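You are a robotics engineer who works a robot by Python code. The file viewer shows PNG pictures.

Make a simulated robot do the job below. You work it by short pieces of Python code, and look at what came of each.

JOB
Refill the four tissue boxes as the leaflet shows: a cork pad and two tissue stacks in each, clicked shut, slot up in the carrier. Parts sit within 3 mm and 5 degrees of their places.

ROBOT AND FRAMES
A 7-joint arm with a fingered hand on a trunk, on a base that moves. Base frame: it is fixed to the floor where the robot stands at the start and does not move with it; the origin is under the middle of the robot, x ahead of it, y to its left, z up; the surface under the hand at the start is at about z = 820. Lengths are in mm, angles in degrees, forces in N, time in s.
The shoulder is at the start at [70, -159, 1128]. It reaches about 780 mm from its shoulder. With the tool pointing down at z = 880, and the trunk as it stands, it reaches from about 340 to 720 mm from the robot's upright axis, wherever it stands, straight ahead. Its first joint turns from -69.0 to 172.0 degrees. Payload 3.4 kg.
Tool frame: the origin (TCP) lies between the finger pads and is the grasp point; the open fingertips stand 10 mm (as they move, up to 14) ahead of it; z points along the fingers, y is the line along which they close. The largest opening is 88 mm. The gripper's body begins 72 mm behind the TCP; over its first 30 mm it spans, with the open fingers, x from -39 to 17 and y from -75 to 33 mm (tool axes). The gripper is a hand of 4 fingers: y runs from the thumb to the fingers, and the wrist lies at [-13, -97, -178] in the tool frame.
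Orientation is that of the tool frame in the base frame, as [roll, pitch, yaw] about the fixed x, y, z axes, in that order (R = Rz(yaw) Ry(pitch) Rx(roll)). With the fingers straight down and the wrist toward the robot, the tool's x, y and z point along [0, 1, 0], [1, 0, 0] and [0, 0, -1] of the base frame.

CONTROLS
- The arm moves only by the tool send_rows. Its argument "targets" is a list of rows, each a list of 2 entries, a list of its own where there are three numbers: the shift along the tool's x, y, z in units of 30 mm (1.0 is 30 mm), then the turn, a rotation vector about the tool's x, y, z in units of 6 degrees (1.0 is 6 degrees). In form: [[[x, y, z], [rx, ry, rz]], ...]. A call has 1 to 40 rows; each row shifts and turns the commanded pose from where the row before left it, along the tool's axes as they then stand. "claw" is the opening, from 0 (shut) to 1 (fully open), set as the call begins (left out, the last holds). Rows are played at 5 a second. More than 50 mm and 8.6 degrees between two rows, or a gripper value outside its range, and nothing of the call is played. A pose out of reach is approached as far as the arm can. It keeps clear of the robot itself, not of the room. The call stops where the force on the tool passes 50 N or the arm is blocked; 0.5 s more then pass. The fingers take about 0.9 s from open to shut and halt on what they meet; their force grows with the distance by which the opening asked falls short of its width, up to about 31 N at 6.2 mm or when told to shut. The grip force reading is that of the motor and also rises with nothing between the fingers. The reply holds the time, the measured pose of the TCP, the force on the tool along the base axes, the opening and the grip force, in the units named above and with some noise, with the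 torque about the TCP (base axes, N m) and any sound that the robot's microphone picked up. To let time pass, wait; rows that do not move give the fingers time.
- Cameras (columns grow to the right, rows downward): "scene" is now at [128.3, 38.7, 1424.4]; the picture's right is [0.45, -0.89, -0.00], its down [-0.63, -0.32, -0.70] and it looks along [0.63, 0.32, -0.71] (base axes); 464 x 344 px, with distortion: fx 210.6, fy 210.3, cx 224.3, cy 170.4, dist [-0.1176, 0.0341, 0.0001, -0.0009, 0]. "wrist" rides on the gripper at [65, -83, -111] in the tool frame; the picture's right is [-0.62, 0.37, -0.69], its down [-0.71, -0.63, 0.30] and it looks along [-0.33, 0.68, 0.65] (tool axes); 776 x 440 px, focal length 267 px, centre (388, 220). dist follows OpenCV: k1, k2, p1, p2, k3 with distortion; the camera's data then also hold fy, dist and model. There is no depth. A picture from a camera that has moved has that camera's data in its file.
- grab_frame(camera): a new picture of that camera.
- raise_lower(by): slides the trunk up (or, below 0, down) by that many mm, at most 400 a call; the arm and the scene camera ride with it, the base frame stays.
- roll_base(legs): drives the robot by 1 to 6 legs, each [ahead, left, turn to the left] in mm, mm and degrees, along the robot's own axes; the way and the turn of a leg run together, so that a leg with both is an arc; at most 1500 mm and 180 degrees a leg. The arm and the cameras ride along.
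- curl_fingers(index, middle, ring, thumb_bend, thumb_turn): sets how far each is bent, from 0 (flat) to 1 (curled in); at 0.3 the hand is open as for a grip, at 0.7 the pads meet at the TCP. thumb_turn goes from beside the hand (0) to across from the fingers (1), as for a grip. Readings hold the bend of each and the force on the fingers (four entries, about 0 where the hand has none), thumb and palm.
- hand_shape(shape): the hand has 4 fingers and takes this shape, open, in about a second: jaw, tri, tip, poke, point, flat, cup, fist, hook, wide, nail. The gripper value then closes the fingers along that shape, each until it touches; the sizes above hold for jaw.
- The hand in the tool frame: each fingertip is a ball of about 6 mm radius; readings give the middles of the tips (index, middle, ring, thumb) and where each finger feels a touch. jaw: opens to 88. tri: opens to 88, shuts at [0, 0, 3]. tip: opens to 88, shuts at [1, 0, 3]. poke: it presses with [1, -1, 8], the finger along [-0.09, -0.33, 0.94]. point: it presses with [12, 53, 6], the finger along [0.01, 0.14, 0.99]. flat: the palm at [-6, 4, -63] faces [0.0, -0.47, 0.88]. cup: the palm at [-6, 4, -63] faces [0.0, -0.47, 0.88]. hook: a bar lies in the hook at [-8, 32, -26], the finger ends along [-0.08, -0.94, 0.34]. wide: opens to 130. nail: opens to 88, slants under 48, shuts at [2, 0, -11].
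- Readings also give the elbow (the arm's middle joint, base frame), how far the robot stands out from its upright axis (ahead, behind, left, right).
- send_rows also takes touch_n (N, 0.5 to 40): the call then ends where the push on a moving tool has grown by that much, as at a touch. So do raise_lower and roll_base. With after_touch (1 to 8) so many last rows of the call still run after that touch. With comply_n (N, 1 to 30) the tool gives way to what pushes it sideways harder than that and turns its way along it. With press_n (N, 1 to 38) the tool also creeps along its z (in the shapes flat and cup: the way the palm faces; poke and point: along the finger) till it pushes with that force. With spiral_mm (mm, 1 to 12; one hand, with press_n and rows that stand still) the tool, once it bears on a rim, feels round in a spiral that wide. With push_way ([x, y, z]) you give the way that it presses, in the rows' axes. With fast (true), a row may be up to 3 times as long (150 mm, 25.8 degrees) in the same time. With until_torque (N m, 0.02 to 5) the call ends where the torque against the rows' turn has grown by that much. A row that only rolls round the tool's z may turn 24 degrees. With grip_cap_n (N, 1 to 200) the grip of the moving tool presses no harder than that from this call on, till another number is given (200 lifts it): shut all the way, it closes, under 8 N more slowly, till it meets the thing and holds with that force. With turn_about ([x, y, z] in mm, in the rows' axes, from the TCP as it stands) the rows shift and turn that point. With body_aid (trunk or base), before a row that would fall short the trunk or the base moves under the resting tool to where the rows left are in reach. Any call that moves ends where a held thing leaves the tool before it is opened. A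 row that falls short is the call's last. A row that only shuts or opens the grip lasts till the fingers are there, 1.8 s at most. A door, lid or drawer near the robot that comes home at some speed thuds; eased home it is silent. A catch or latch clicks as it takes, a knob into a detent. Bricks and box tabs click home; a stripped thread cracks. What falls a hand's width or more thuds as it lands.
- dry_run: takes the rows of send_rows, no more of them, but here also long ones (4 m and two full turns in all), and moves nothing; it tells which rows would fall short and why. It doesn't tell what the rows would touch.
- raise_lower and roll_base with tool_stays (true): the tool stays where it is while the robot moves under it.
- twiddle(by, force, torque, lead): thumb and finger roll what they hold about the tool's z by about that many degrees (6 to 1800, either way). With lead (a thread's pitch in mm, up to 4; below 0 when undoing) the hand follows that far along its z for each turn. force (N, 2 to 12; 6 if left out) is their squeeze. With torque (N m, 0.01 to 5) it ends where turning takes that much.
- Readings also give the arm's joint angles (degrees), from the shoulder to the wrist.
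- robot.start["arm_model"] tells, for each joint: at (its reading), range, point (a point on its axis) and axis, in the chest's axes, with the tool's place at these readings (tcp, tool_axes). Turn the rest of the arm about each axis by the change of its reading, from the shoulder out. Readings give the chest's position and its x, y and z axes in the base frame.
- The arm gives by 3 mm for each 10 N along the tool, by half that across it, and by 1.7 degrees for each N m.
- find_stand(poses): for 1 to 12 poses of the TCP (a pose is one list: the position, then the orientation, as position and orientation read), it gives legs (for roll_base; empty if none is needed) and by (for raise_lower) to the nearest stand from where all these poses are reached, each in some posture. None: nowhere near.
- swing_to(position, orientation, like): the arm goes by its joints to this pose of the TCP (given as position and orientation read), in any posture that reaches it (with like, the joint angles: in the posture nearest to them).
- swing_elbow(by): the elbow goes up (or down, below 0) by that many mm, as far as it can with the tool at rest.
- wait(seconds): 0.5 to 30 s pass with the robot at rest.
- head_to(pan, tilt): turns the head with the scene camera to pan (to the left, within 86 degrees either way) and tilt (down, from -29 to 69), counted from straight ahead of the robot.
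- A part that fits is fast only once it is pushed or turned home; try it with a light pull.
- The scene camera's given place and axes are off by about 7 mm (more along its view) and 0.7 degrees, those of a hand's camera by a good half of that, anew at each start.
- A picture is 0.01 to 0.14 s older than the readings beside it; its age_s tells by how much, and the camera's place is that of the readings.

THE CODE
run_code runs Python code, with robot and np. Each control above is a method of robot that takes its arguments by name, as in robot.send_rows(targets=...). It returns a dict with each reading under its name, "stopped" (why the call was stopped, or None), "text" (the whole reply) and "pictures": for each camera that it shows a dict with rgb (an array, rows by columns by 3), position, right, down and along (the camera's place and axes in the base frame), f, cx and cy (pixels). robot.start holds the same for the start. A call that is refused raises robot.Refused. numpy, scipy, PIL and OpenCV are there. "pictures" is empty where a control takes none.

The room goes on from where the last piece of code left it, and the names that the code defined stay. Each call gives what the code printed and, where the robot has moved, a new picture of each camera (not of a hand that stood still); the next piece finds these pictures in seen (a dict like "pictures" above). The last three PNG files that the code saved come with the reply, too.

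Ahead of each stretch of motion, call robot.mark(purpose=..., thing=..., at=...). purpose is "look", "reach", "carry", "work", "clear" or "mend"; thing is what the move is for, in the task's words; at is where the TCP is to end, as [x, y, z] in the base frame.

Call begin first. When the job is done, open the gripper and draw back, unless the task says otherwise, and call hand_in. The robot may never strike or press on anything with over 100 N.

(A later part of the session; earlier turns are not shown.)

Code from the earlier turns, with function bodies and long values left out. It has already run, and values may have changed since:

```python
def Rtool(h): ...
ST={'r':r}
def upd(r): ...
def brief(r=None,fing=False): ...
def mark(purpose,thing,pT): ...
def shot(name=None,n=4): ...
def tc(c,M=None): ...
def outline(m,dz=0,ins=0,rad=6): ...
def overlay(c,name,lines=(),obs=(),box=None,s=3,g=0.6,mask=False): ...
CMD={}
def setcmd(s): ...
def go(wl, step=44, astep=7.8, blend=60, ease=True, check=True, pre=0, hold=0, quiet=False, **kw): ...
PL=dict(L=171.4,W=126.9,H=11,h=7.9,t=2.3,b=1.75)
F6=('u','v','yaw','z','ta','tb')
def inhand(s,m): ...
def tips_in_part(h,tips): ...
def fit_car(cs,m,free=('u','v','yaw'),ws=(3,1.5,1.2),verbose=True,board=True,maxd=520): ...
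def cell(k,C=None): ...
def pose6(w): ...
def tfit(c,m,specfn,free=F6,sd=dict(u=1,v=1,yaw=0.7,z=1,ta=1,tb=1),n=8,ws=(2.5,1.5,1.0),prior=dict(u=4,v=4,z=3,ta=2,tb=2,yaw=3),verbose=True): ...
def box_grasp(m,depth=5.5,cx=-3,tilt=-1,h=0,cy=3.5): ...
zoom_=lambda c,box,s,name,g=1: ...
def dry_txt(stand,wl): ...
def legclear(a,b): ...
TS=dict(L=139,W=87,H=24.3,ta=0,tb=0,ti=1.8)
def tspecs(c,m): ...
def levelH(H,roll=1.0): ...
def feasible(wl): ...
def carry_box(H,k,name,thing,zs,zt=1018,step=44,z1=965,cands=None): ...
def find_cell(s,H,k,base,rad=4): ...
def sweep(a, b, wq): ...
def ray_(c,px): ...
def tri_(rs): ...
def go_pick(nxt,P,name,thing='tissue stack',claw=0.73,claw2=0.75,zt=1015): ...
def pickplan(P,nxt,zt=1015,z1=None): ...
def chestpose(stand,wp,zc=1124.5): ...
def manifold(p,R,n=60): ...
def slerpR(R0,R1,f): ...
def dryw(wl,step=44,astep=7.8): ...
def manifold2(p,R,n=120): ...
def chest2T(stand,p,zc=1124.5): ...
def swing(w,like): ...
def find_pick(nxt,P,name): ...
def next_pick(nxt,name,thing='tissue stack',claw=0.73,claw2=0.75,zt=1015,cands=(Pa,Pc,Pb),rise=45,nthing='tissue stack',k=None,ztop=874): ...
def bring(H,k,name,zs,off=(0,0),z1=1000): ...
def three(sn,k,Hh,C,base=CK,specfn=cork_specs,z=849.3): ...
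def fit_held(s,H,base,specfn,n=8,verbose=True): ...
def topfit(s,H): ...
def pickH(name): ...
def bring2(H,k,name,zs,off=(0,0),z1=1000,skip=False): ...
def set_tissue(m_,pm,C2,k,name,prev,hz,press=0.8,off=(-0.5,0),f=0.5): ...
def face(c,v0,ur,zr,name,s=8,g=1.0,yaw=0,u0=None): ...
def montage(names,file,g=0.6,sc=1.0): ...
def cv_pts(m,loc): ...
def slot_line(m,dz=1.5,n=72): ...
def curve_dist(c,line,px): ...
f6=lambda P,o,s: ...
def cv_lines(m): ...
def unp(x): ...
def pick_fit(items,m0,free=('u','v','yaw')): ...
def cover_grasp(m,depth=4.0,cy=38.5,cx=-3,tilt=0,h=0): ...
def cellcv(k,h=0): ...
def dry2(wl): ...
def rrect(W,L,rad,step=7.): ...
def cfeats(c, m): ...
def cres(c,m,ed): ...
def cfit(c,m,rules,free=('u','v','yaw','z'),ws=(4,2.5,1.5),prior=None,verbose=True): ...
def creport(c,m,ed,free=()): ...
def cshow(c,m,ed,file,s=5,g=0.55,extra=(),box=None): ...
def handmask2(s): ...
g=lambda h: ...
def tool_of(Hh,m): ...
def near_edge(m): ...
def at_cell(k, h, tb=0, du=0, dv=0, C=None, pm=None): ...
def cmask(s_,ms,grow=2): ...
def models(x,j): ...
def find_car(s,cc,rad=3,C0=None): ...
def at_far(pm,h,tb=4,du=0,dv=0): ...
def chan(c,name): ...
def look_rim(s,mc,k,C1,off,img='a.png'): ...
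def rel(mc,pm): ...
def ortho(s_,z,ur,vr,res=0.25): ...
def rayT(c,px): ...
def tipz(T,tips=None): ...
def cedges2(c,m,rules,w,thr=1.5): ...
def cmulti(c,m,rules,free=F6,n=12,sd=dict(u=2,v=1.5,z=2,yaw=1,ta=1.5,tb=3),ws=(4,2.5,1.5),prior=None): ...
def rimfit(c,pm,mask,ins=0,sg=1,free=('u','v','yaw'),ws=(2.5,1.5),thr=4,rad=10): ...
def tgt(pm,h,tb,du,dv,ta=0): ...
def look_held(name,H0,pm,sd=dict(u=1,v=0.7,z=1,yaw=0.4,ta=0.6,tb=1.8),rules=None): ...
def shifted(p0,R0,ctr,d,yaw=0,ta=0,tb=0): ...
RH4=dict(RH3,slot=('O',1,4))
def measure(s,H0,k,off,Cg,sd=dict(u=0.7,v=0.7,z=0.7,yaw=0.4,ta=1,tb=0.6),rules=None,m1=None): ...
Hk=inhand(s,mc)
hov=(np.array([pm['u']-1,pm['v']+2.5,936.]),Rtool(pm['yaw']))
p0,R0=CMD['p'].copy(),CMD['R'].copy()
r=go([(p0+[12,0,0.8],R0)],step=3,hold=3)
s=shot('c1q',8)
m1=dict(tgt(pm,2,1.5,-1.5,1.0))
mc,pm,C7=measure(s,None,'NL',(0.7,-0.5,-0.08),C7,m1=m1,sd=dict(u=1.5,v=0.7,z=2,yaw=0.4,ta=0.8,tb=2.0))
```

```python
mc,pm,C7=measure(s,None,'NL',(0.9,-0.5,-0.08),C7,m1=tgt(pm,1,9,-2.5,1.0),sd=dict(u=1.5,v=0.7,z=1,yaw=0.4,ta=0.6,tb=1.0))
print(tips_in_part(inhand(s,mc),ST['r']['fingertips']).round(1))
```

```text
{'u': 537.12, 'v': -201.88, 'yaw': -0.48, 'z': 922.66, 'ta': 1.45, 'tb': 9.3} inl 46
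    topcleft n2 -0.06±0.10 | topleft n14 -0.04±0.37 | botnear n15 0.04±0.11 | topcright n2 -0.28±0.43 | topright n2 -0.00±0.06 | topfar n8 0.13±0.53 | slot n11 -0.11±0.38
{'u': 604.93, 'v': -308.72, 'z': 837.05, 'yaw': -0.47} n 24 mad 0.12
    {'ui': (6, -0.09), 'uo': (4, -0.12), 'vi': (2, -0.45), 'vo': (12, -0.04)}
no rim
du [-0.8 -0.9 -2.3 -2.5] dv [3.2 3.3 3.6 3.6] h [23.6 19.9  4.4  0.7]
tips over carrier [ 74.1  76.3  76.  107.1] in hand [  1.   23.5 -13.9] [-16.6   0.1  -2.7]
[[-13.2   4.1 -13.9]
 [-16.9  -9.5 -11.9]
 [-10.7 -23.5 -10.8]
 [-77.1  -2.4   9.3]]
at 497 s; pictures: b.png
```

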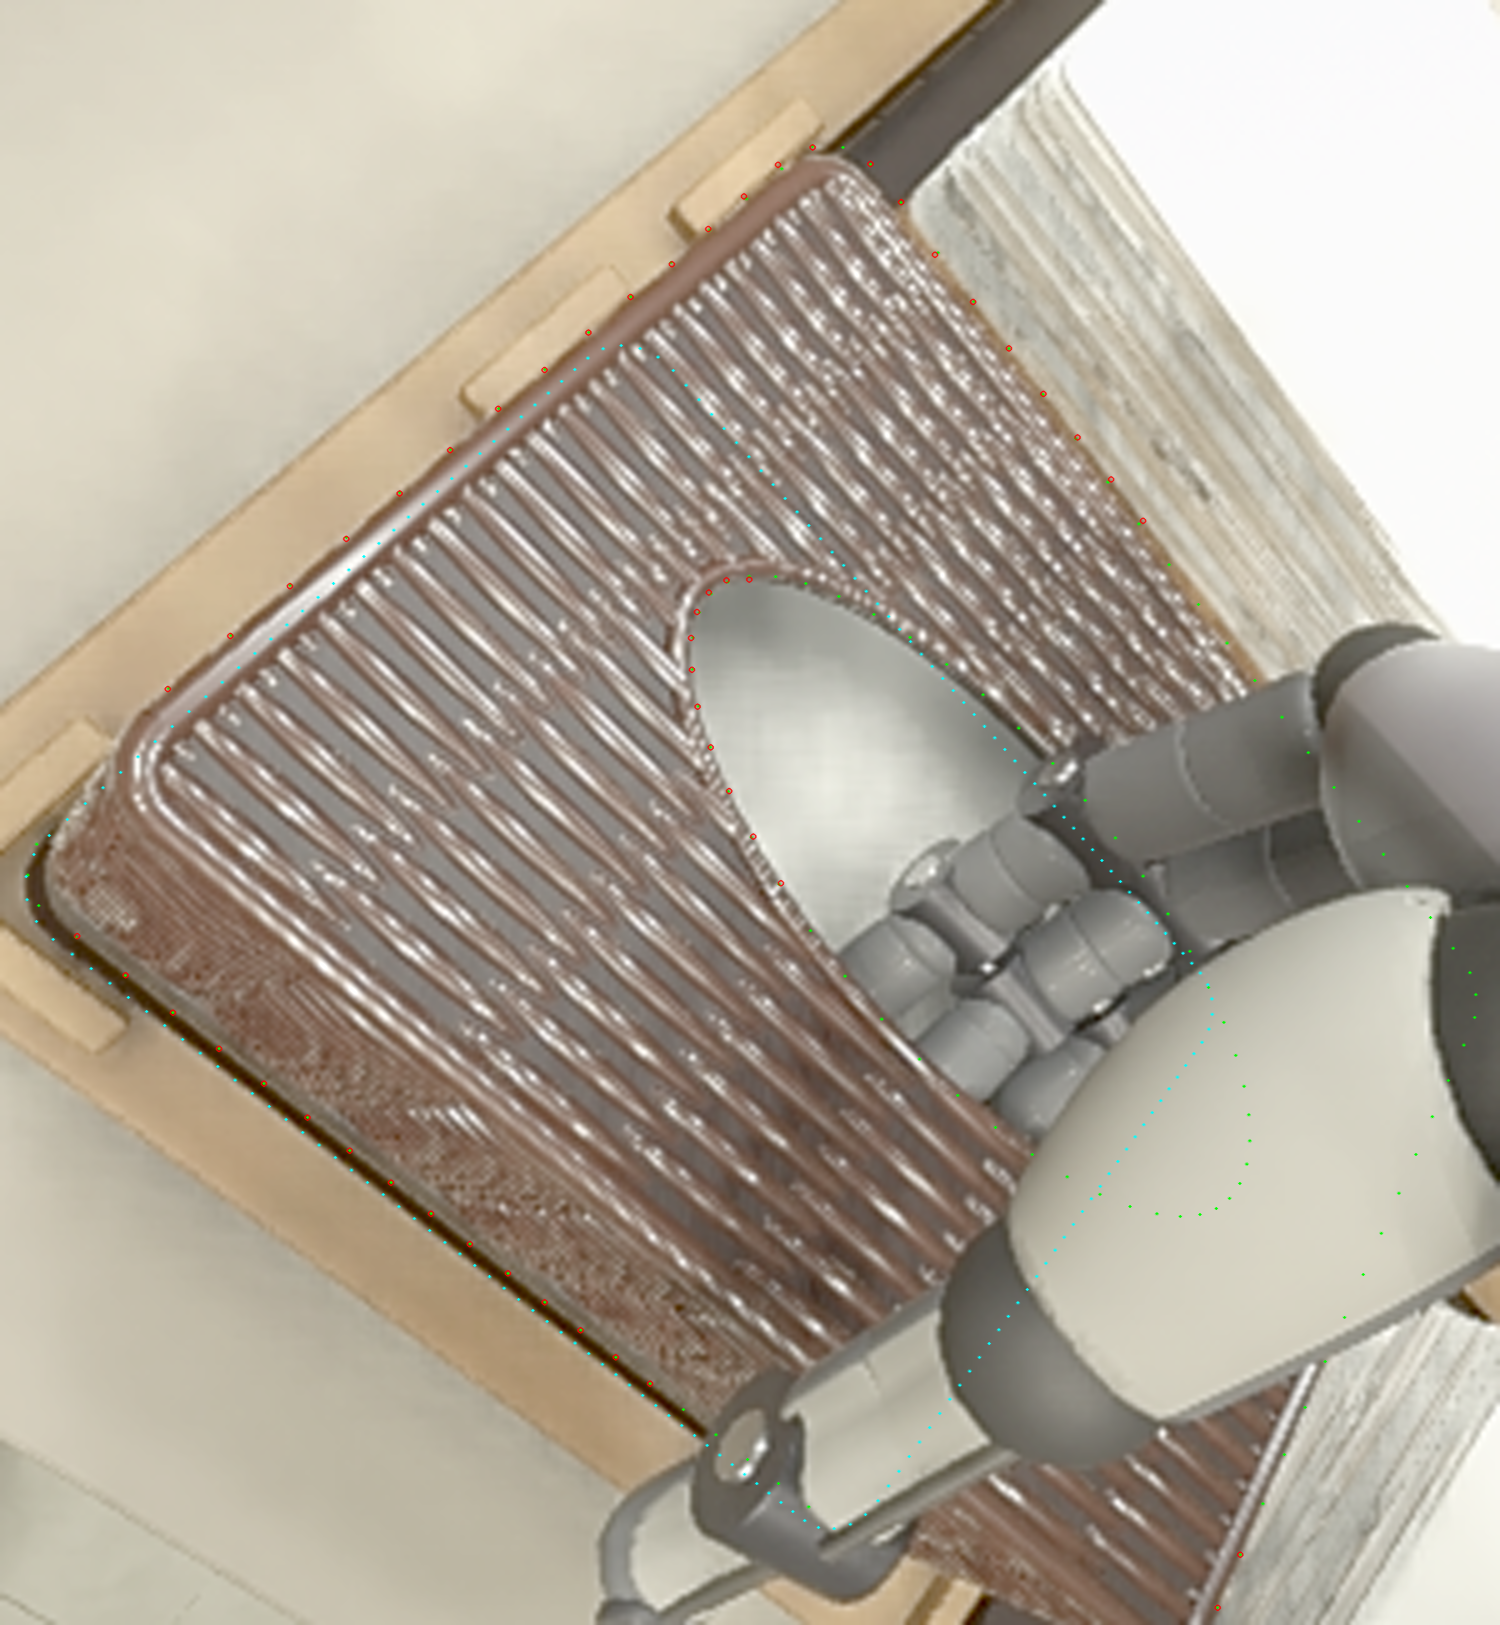

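```python
p0,R0=CMD['p'].copy(),CMD['R'].copy()
r=go([(p0+[5,0,0.8],R0)],step=2.5,hold=3,ease=False)
s=shot('c1r',8);s['mask']=handmask2(s)
def measure2(s,k,off,Cg,pm,tbs=(0,2,4,6,8),du=-1.5,dv=0.8,hs=(1,)):
    # try several tilts as starts, keep the best
    c=tc(s);best=None
    for tb in tbs:
        for h in hs:
            try: mm,ed=cfit(c,tgt(pm,h,tb,du,dv),RH4,F6,(4,2.5,1.5),None,False)
            except Exception: continue
            q=(np.exp(-0.5*(cres(c,mm,ed)[0]/0.6)**2)*np.minimum([e[2] for e in ed],30)).sum()
            if best is None or q>best[0]: best=(q,mm)
    return measure(s,None,k,off,Cg,m1=best[1],sd=dict(u=0.8,v=0.5,z=0.8,yaw=0.3,ta=0.5,tb=0.7))
mc,pm,C7=measure2(s,'NL',(0.9,-0.5,-0.08),C7,pm)
print(tips_in_part(inhand(s,mc),ST['r']['fingertips']).round(1))
```

```text
t 498.2 TCP [ 514.83 -202.41  921.4 ] yaw -3.0 tilt [-24.87   1.84] F [-0.3, 0.5, 0.4] T [0.0, -0.01, 0.04] gap 52.3 grip 0.4 stop None
  bend [0.62, 0.67, 0.6, 0.34, 1.0] ff [0.1, 0.0, 0.2, 0.0, 0.1, 0.1] tips [[4.6, 14.6, 3.2], [-9.2, 11.1, 2.3], [-22.7, 16.1, 0.5], [-5.0, -52.9, -0.8]]
   ['mean force: [-0.19, -0.09, 0.66]', "joints allow a turn about the tool's z of: [140.0, -140.0]"]
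{'u': 525.35, 'v': -200.91, 'yaw': 0.09, 'z': 913.22, 'ta': 1.3, 'tb': 5.34} inl 45
    topcleft n2 -0.23±0.97 | topleft n10 0.02±0.17 | topcright n1 0.43±0.00 | topright n2 -0.19±0.17 | topfar n8 0.05±0.34 | slot n26 0.05±0.12
{'u': 631.6, 'v': -305.07, 'z': 814.41, 'yaw': -0.56} n 10 mad 0.16
    {'ui': (1, -0.0), 'vi': (3, -0.11), 'vo': (6, -0.01)}
no rim
du [-35.6 -33.9 -36.1 -34.4] dv [-0.9 -0.9  0.7  0.8] h [31.8 28.5 20.8 17.5]
tips over carrier [ 98.  100.3  99.6 131.1] in hand [ 0.4 13.3  2.9] [-20.5  -0.1  -3.3]
[[  1.4   4.2  -0.8]
 [ -2.3  -9.4   1.4]
 [  2.2 -23.2   1.5]
 [-60.8  -1.7  26.8]]
at 498 s; pictures: scene, wrist, b.png
```

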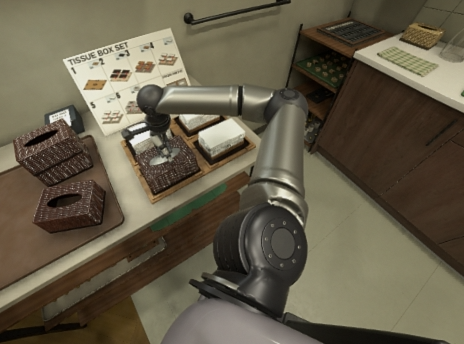

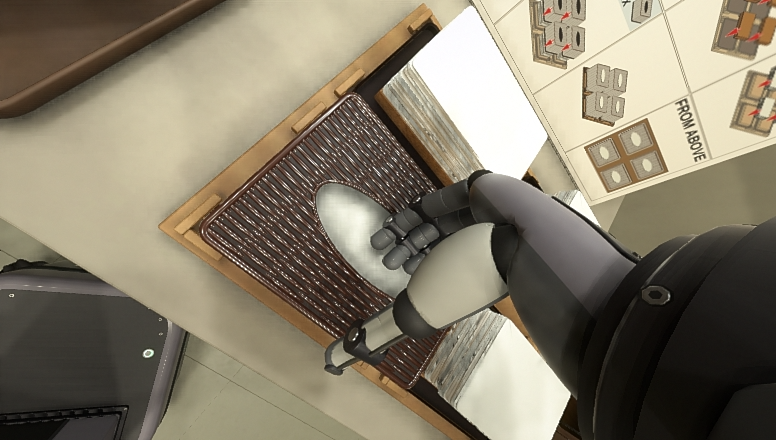

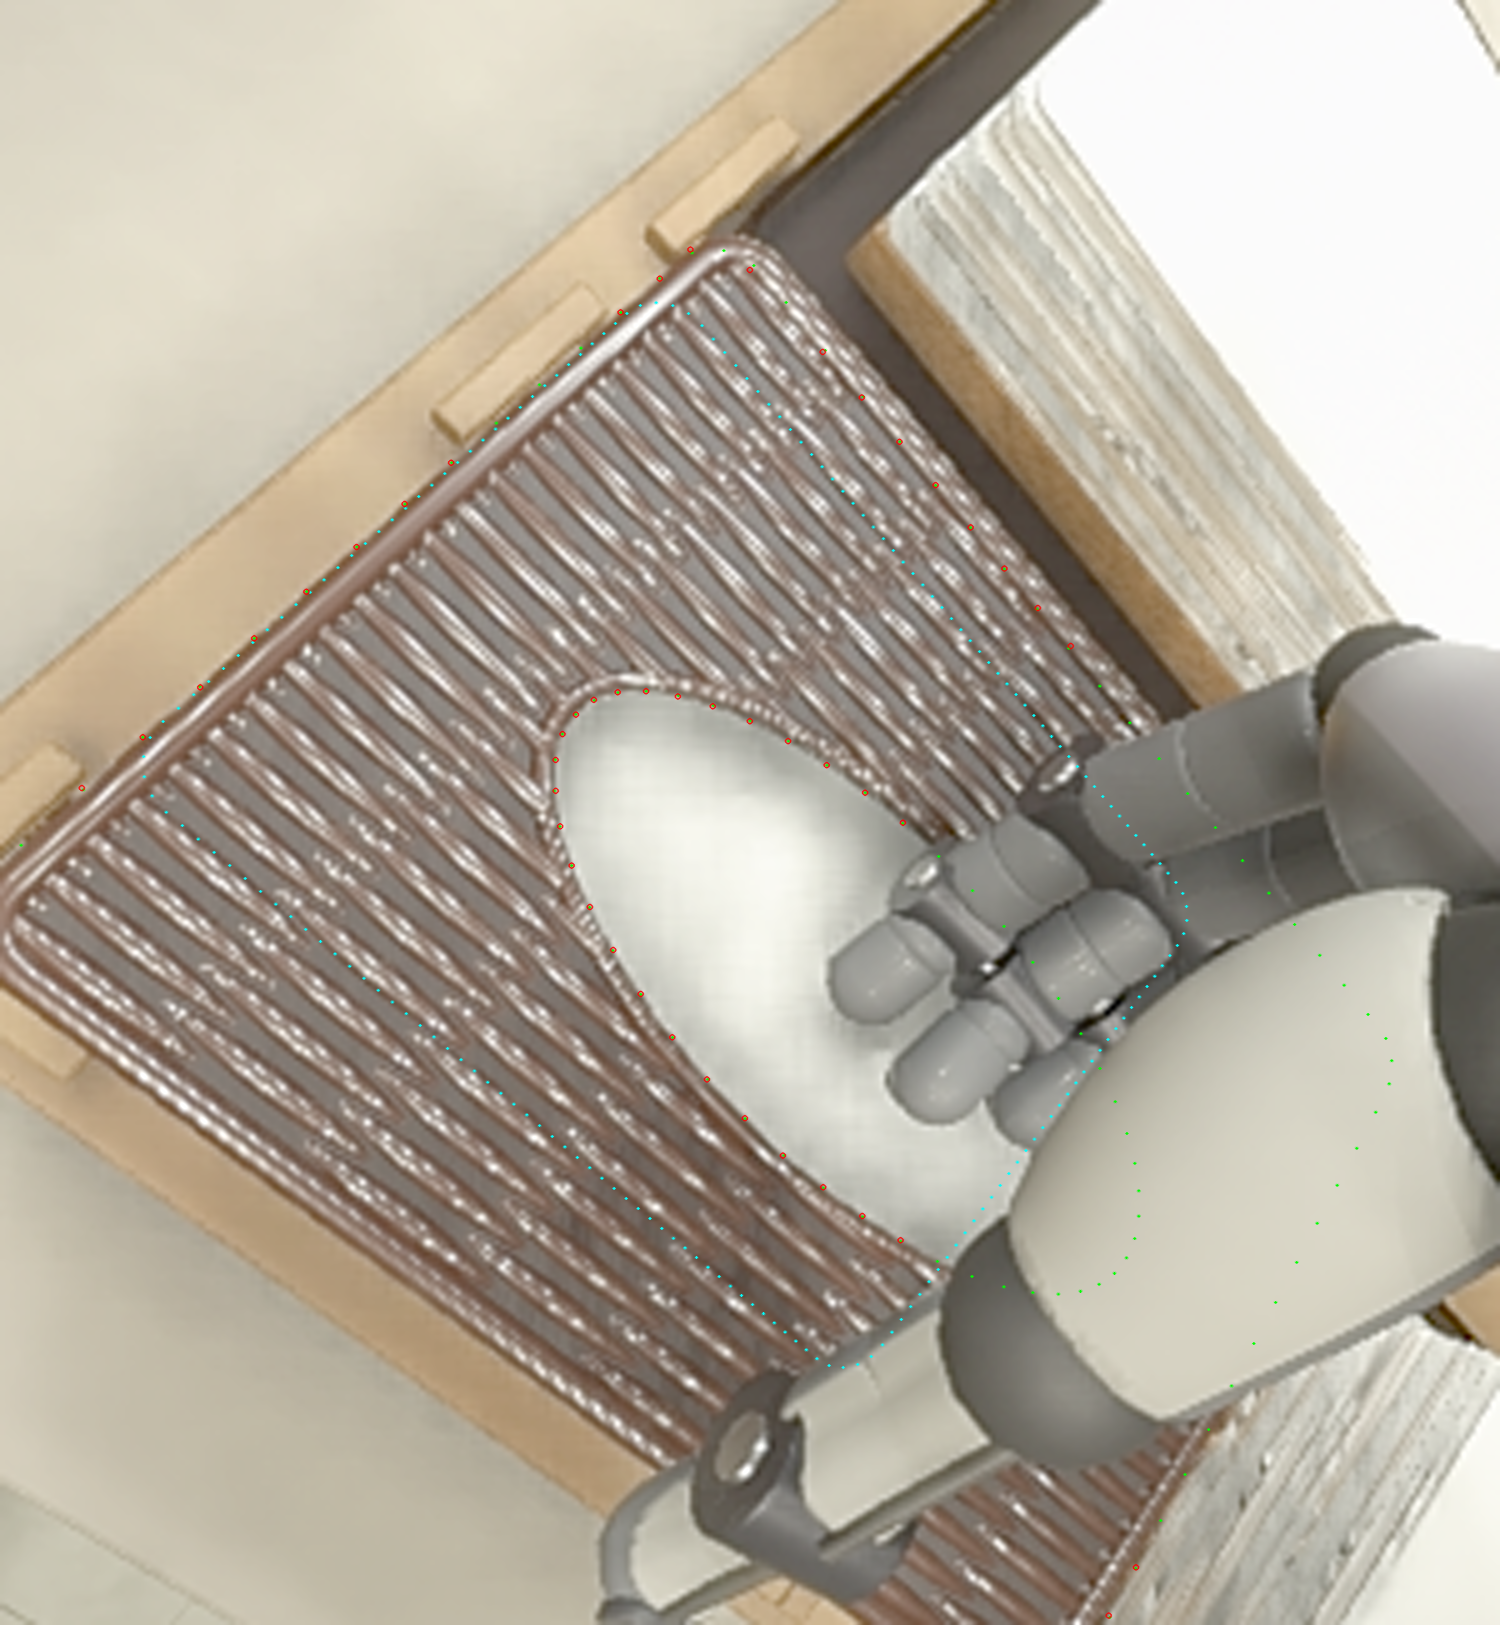

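```python
p0,R0=CMD['p'].copy(),CMD['R'].copy()
pm=dict(PL,u=526.2,v=-203.3,z=842.9,yaw=-0.55,ta=0,tb=0);C7=dict(C7,u=604.9,v=-308.7,z=836.95,yaw=-0.47)
hov=(np.array([pm['u']-1,pm['v']+2.5,936.]),Rtool(pm['yaw']))
mark('reach','cover 1, to press it home',hov[0])
r=go([(p0+[1,0,9],R0),hov],step=10,astep=6,blend=5,hold=3)
s=shot('c1s',8);s['mask']=handmask2(s)
mc,pm,C7=measure2(s,'NL',(0.9,-0.5,-0.08),C7,pm,tbs=(0,1.5,3.8),hs=(0,3))
zoom_(s,(150,150,400,400),6,'a.png',0.5)
```

```text
t 500.3 TCP [ 525.75 -203.48  937.7 ] yaw -0.9 tilt [-0.2  0. ] F [-0.6, -0.4, -0.5] T [-0.04, -0.03, -0.01] gap 52.4 grip 0.2 stop None
  bend [0.62, 0.67, 0.6, 0.34, 1.0] ff [0.1, 0.0, 0.0, 0.0, 0.0, 0.0] tips [[4.6, 14.6, 3.2], [-9.2, 11.1, 2.3], [-22.0, 18.0, -0.1], [-5.0, -52.9, -0.8]]
   ['mean force: [-0.05, 0.45, 0.06]', "joints allow a turn about the tool's z of: [120.0, -220.0]"]
{'u': 523.03, 'v': -201.68, 'yaw': -0.4, 'z': 913.59, 'ta': -0.12, 'tb': -1.16} inl 72
    topcleft n1 -0.04±0.00 | topleft n14 -0.02±0.26 | botcnear n2 -0.14±0.04 | botnear n20 -0.01±0.06 | topcright n1 0.11±0.00 | topright n6 0.15±0.31 | topfar n9 0.02±0.24 | slot n27 0.08±0.35
{'u': 604.47, 'v': -308.96, 'z': 837.71, 'yaw': -0.59} n 25 mad 0.12
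    {'ui': (7, -0.12), 'uo': (3, -0.08), 'vi': (4, -0.38), 'vo': (11, -0.04)}
rim {'u': 526.6, 'v': -203.08} n 11 left [-0.1 -0.4  1.4  0.7  0.2 -0.1 -0.6] right [ 0.5  0.2 -0.2 -0.2] straight sd nan
   plate off 1.37 -0.2
du [-1.9 -1.2 -1.9 -1.3] dv [1.2 1.2 1.8 1.8] h [0.  0.4 2.4 2.8]
tips over carrier [ 95.8  96.7  99.1 100.2] in hand [ 0.3 -3.2 23.2] [-1.5 -0.2 -0.5]
at 500 s; pictures: scene, wrist, b.png, a.png
```

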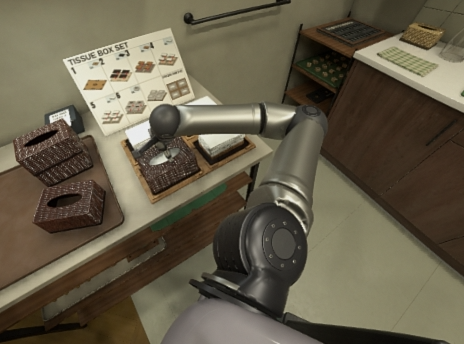

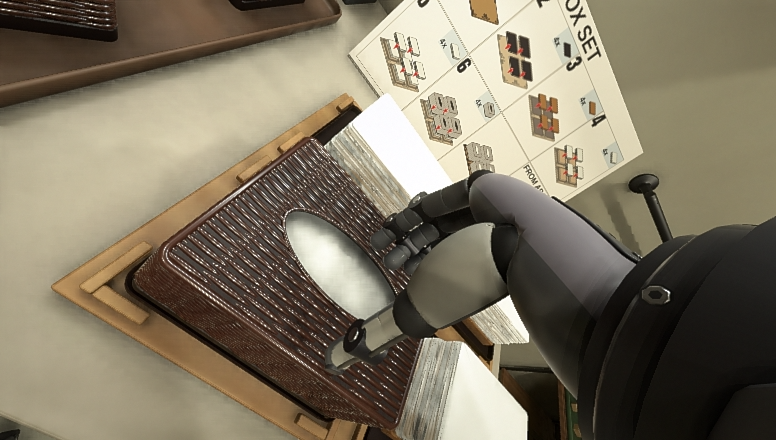

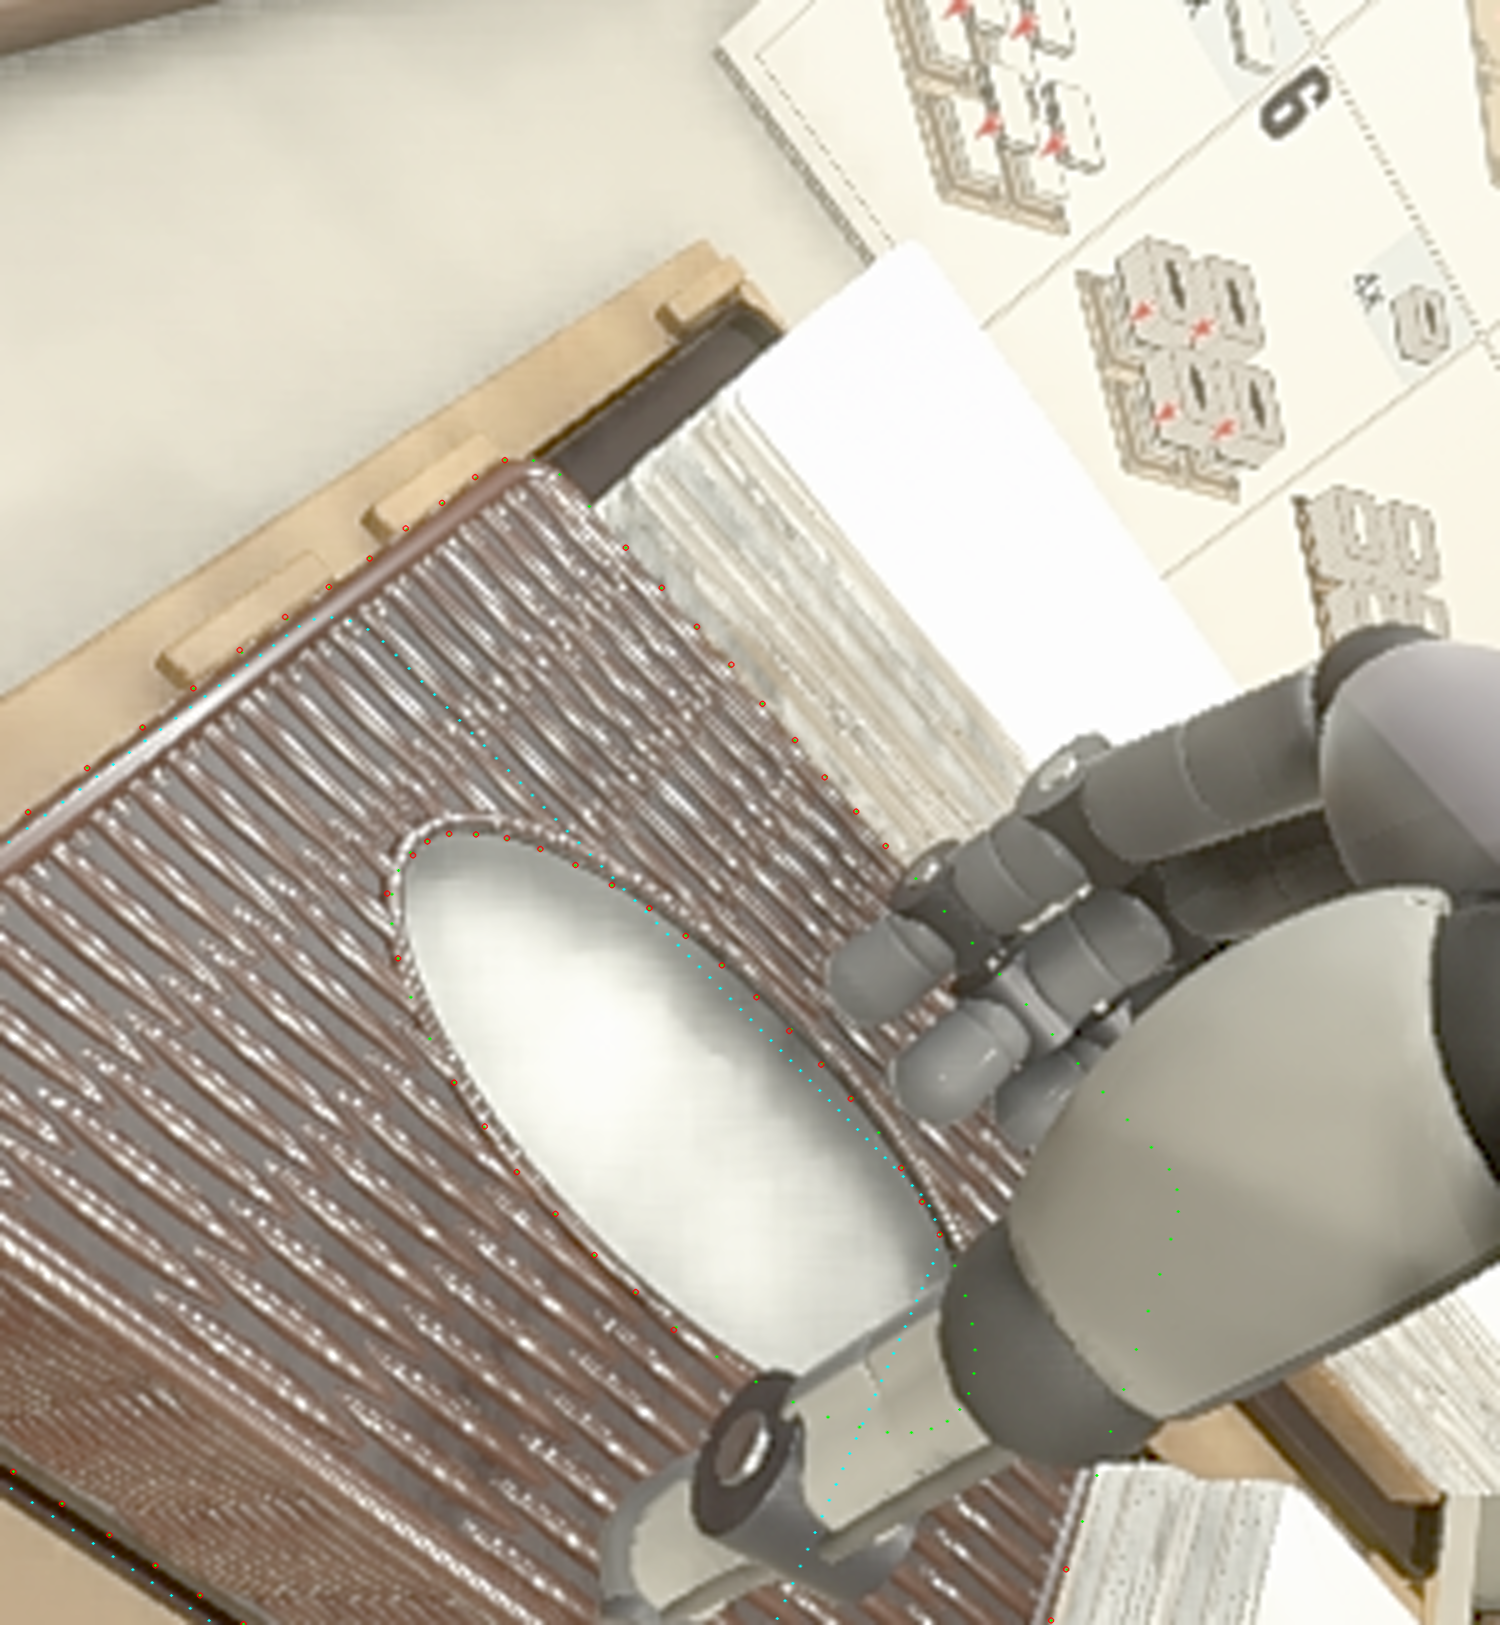

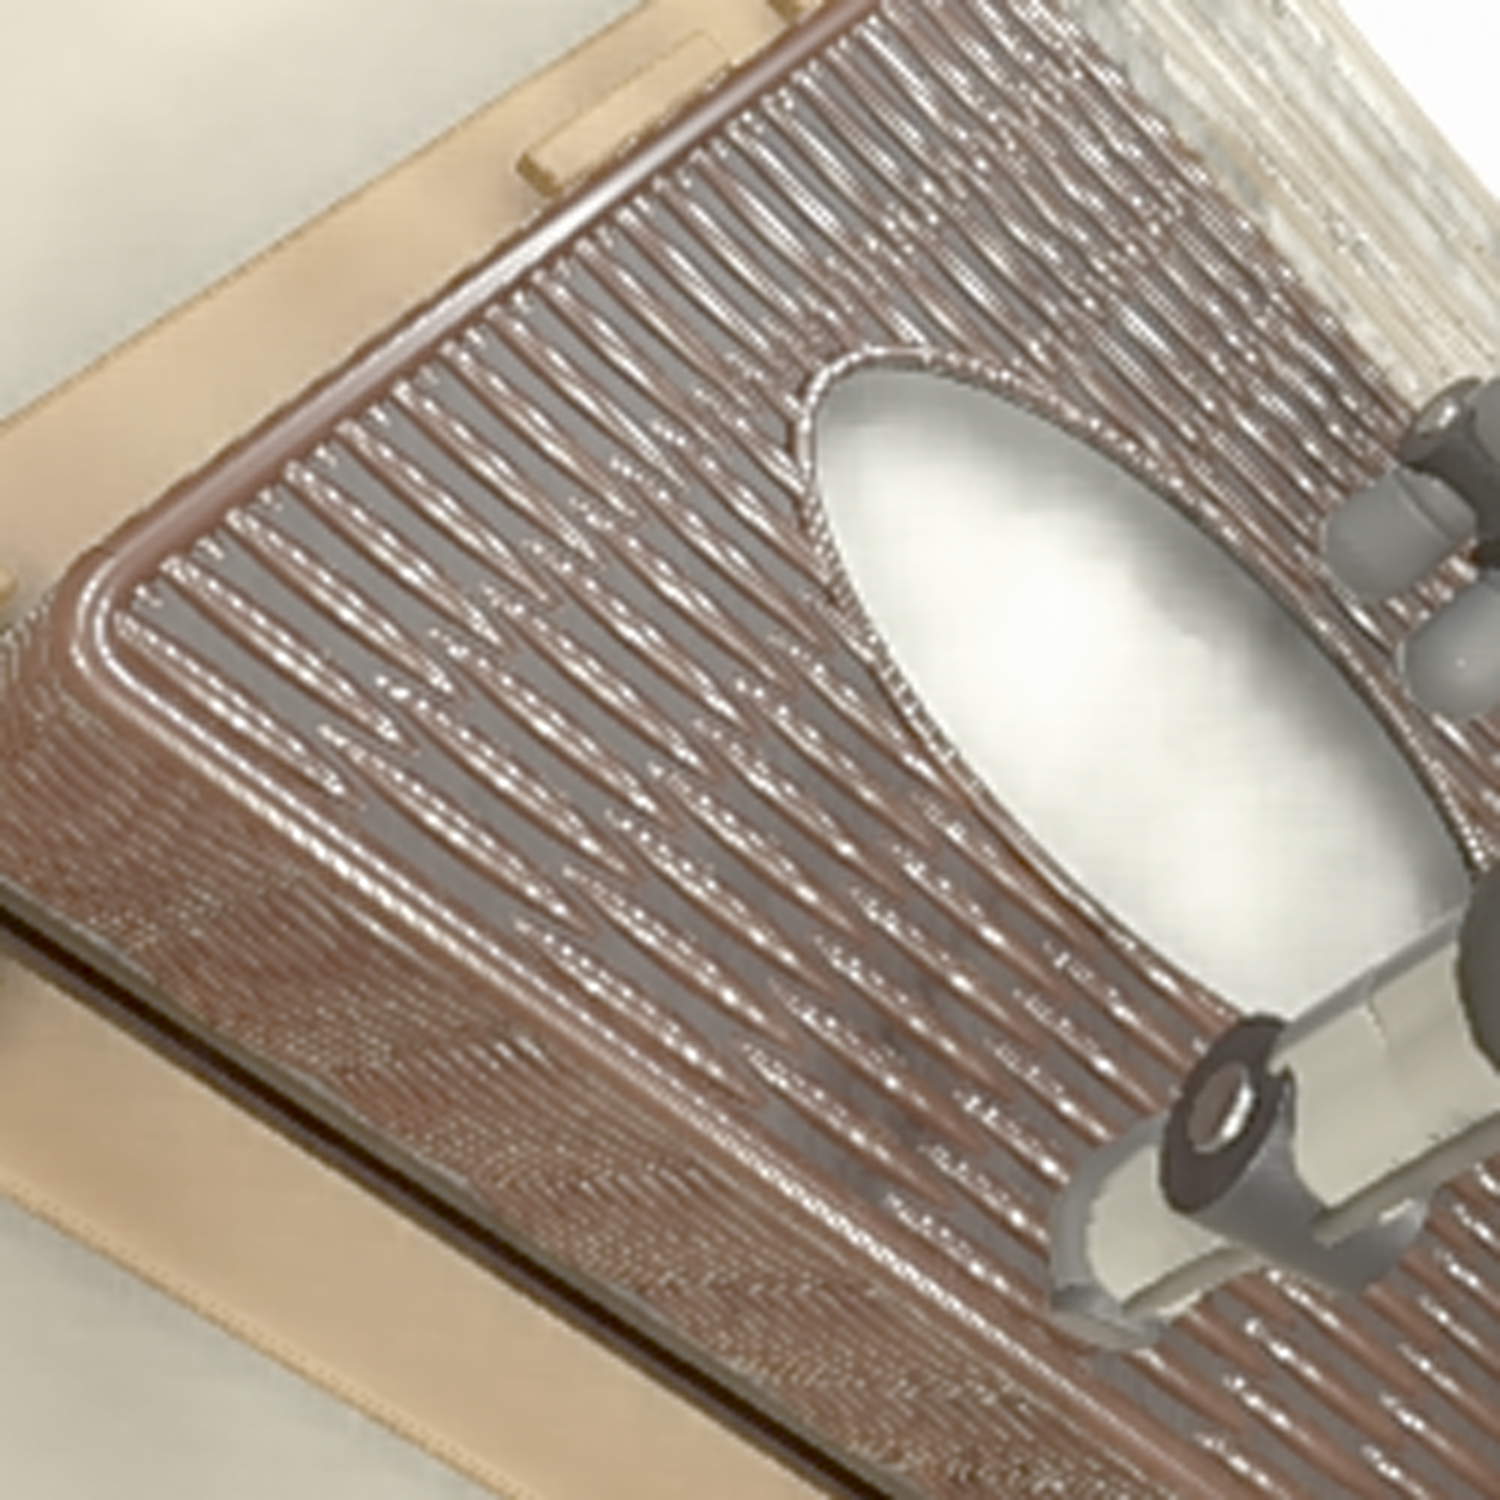

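```python
setcmd(s);p0,R0=CMD['p'].copy(),CMD['R'].copy()
ctr=np.array([pm['u']-0.8,pm['v']+0.3])
t1=(np.r_[ctr+[0,3],p0[2]-9],Rtool(pm['yaw']));t2=(np.r_[ctr+[0,3],p0[2]-20],Rtool(pm['yaw']))
mark('work','press cover 1 home till it clicks',t2[0])
r=go([t1,t2],step=2.5,blend=1,claw=0.6,grip_cap_n=200,touch_n=4,ease=False)
print(r['text'])
```

```text
t 502.5 TCP [ 525.48 -200.71  917.5 ] yaw -1.0 tilt [ 0.39 -0.31] F [-0.6, 0.2, 4.2] T [0.02, -0.14, -0.06] gap 77.2 grip 0.0 stop None
  bend [0.34, 0.34, 0.35, 0.36, 0.98] ff [0.1, 3.4, 0.0, 0.0, 0.2, 0.0] tips [[5.1, 45.5, 3.7], [-9.2, 44.7, 3.3], [-23.2, 45.2, 0.5], [0.2, -46.1, 2.1]]
   ['touch: [-, [-6.9, 46.8, 10.6], -, -]', "joints allow a turn about the tool's z of: [110.0, -220.0]", 'heard: snap']
time: 502.5
position: [560.1, -52.0, 917.5]
orientation: [179.6, 0.3, 104.6]
wrist_force: [-0.6, 0.2, 4.2]
ft_torque: [0.02, -0.14, -0.06]
finger_gap: 77.2
finger_force: 0.0
shape: wide
bend: [0.34, 0.34, 0.35, 0.36, 0.98]
finger forces: [0.1, 3.4, 0.0, 0.0, 0.2, 0.0]
fingertips: [[5.1, 45.5, 3.7], [-9.2, 44.7, 3.3], [-23.2, 45.2, 0.5], [0.2, -46.1, 2.1]]
touch: [-, [-6.9, 46.8, 10.6], -, -]
joint angles: [117.1, 98.0, 58.2, 126.4, -129.9, -71.3, 66.6]
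elbow: [366.6, -361.8, 1108.3]
joints allow a turn about the tool's z of: [110.0, -220.0]
trunk travel left (down, up): [-750.0, 90.0]
robot x, y, heading: [6.8, -100.2, 45.5]
stands out: [475.0, 255.0, 263.0, 506.0]
chest position: [7.1, -101.5, 1128.6]
chest axes: [[0.699, 0.7151, 0.0006], [-0.7151, 0.699, 0.0014], [0.0006, -0.0014, 1.0]]
head pan, tilt: [-65.0, 54.9]
heard: snap
at 503 s; pictures: scene, wrist
```

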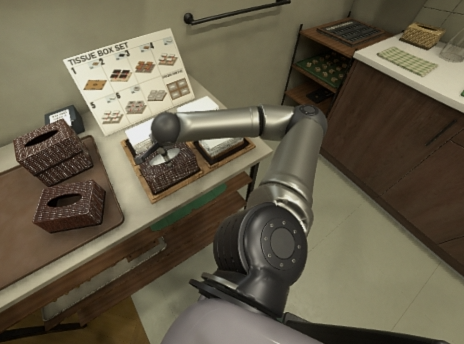

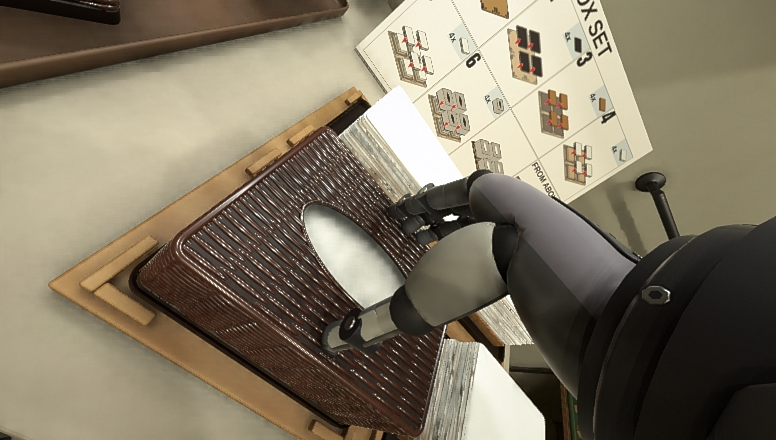

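```python
s0=shot('c1t',4)
r=go([],hold=6,press_n=12)
s=shot('c1u',8);s['mask']=handmask2(s)
for s_ in (s0,s):
    s_['mask']=handmask2(s_)
    mc,pm,C7=measure(s_,None,'NL',(0.9,-0.5,-0.08),C7,m1=tgt(pm,0,0,-0.8,1.0),rules={k:v for k,v in RH4.items() if k[:3]!='bot'})
```

```text
t 503.9 TCP [ 525.65 -200.86  917.2 ] yaw -1.1 tilt [ 1.3  -0.22] F [-0.6, -0.3, 13.5] T [-0.01, -0.4, -0.04] gap 79.3 grip 0.0 stop None
  bend [0.34, 0.35, 0.35, 0.33, 0.98] ff [0.0, 10.4, 0.0, 0.0, 2.7, 0.1] tips [[5.1, 45.5, 3.7], [-9.2, 44.7, 3.3], [-23.2, 45.2, 0.5], [0.4, -45.8, 3.4]]
   ['mean force: [-1.33, -0.56, 9.6]', 'touch: [-, [-7.4, 45.5, 10.8], -, [-0.7, -46.0, 8.1]]', "joints allow a turn about the tool's z of: [110.0, -220.0]"]
{'u': 523.33, 'v': -201.73, 'yaw': -0.29, 'z': 912.42, 'ta': 1.29, 'tb': 1.12} inl 37
    topcleft n1 -0.16±0.00 | topleft n9 0.04±0.10 | topcright n1 -0.76±0.00 | topright n6 0.08±0.21 | topfar n7 0.23±0.19 | slot n27 0.49±0.46
{'u': 604.57, 'v': -308.65, 'z': 839.53, 'yaw': -0.49} n 22 mad 0.08
    {'ui': (5, 0.01), 'uo': (2, -0.01), 'vi': (4, -0.1), 'vo': (11, -0.09)}
no rim
du [-4.6 -3.9 -4.6 -3.9] dv [2.8 2.9 3.4 3.5] h [ 1.2 -2.1 -1.1 -4.4]
tips over carrier [75.9 76.4 79.2 75.6] in hand [-2.2 -2.3  6.4] [ 1.5  1.4 -0.6]
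{'u': 522.99, 'v': -201.71, 'yaw': -0.3, 'z': 913.27, 'ta': 1.22, 'tb': 1.01} inl 36
    topcleft n1 -0.28±0.00 | topleft n10 0.01±0.16 | topcright n1 -0.74±0.00 | topright n6 0.16±0.30 | topfar n7 0.12±0.15 | slot n26 0.40±0.49
{'u': 604.43, 'v': -308.76, 'z': 840.27, 'yaw': -0.5} n 21 mad 0.12
    {'ui': (2, 0.01), 'uo': (2, 0.04), 'vi': (6, -0.23), 'vo': (11, -0.09)}
no rim
du [-4.7 -4.  -4.7 -4. ] dv [2.8 2.9 3.5 3.5] h [ 1.1 -2.  -1.  -4.1]
tips over carrier [76.5 76.9 79.8 74.8] in hand [-2.  -2.8  6.2] [ 2.3  1.4 -0.7]
at 504 s; pictures: scene, wrist, b.png
```

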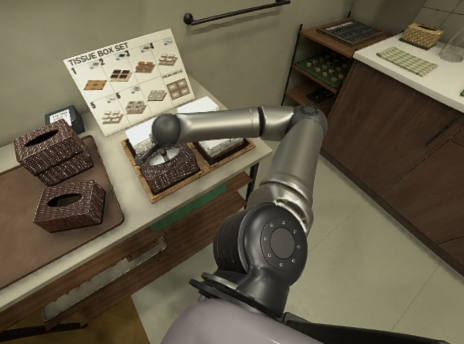

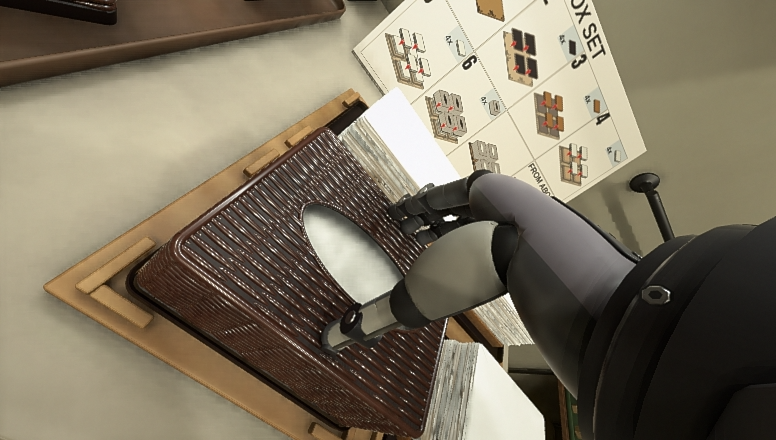

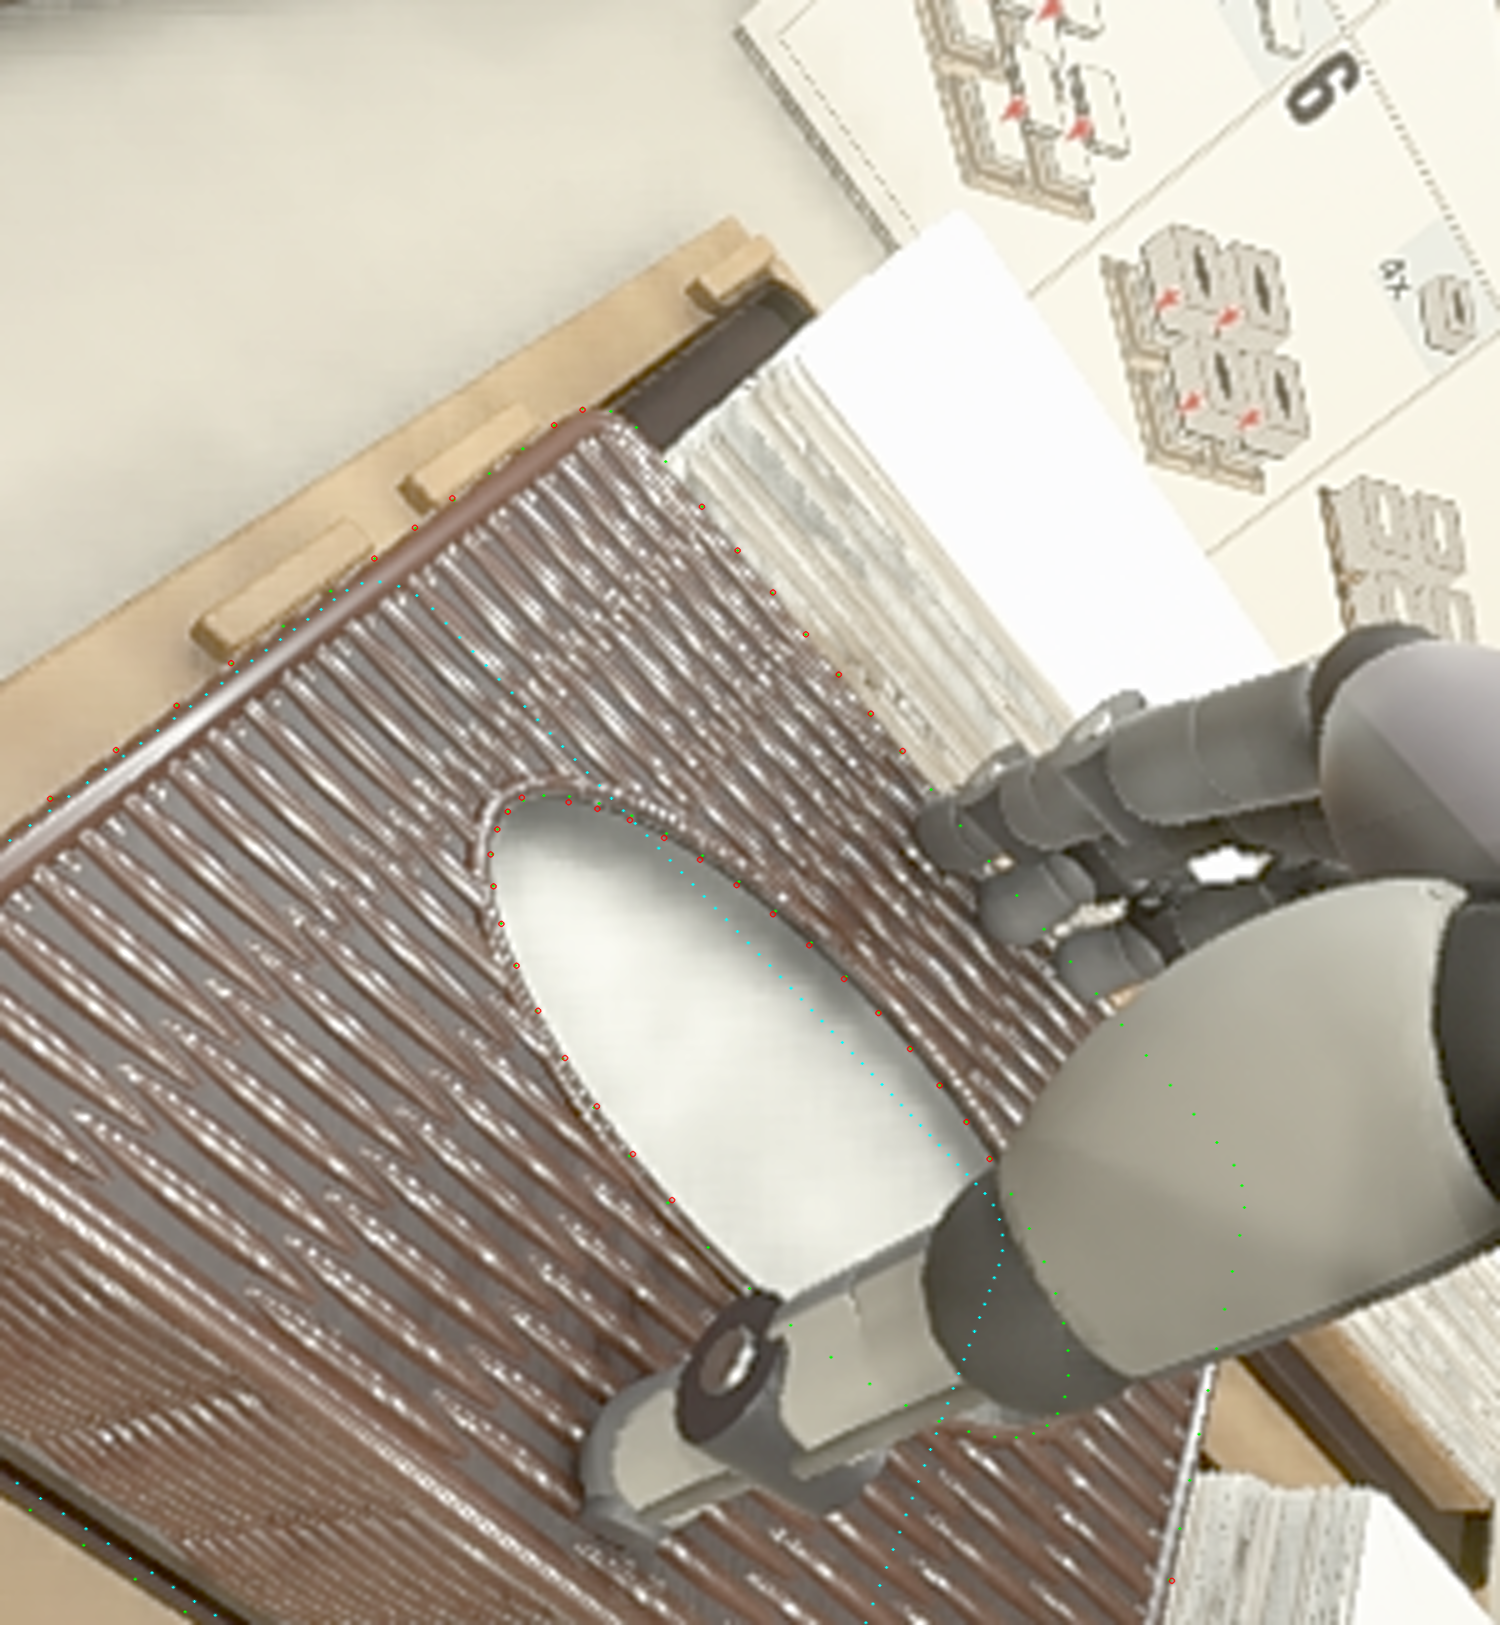

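```python
setcmd(s);p0,R0=CMD['p'].copy(),CMD['R'].copy();p0[2]-=3.0   # the arm's give under the 13 N press
CMD['p']=p0.copy()
mt0=dict(TS,u=518.5,v=-412,z=898.5,yaw=-1.5)
g_=lambda h:box_grasp(mt0,depth=4.5,cy=1.0,h=h,tilt=-1,cx=-3)
mark('mend','top tissue stack in the near-right box, which my fingertip had shifted',g_(0)[0])
r=go([(p0+[0,0,8],R0)],step=8,ease=False)
r=go([(p0+[0,-8,32],R0),g_(50),g_(30)],step=40,blend=22,claw=0.78,hold=1)
s=shot('f1a',6);s['mask']=handmask2(s);c=tc(s);setcmd(s)
C8=fit_car(cmask(s,[tgt(pm,0,0,-0.8,1)],3),C7,free=('u','v','z','yaw'),ws=(3,2,1.2,1.0),board=False)[0];print(cell('NR',C8))
mt,obs=tfit(c,dict(mt0,z=C8['z']+62),tspecs,free=('u','v','yaw'),n=10,ws=(3,1.5,1.2))
overlay(c,'a.png',[outline(mt,rad=4),outline(mt,24.4,rad=4)],obs,s=4,g=1.2,box=(110,100,500,440))
```

```text
t 504.8 TCP [ 525.72 -201.71  920.3 ] yaw -0.6 tilt [ 0.3 -0.1] F [-0.1, -0.7, 2.2] T [0.0, -0.06, -0.02] gap 80.2 grip 0.1 stop None
  bend [0.34, 0.35, 0.35, 0.33, 0.98] ff [0.0, 0.9, 0.0, 0.0, 0.0, 0.0] tips [[5.1, 45.5, 3.7], [-8.7, 45.4, 3.9], [-23.2, 45.2, 0.5], [0.6, -45.6, 2.7]]
   ['touch: [-, [-6.8, 46.1, 11.2], -, -]', "joints allow a turn about the tool's z of: [110.0, -220.0]"]
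t 507.0 TCP [ 519.19 -411.79  920.5 ] yaw -0.9 tilt [0.1 0.2] F [-0.6, 0.1, -0.1] T [0.04, 0.01, -0.02] gap 102.3 grip 0.0 stop None
  bend [0.26, 0.26, 0.24, 0.0, 0.99] ff [0.1, 0.1, 0.0, 0.1, 0.0, 0.0] tips [[4.7, 56.1, -0.8], [-9.7, 56.7, -0.2], [-22.1, 56.8, -3.8], [-0.5, -57.0, -3.3]]
   ["joints allow a turn about the tool's z of: [160.0, -170.0]"]
{'u': 604.8, 'v': -308.29, 'z': 837.64, 'yaw': -0.58} n 58 mad 0.18
    {'ui': (10, 0.17), 'uo': (7, 0.15), 'vi': (18, 0.05), 'vo': (23, 0.01)}
(np.float64(523.425767703968), np.float64(-412.74245546394684), -0.5767481629099386)
{'L': 139.3, 'W': 87.4, 'H': 24.4, 'ta': 0, 'tb': 0, 'ti': 1.0, 'u': 519.03, 'v': -411.43, 'z': 899.64, 'yaw': -2.06}
    far/- n10 0.06±0.02 | near/- n7 0.32±1.04 | near/f n8 -1.61±1.00 | left/- n7 -0.02±0.26 | right/- n2 1.17±0.02
   inliers 19
at 507 s; pictures: scene, wrist, a.png
```

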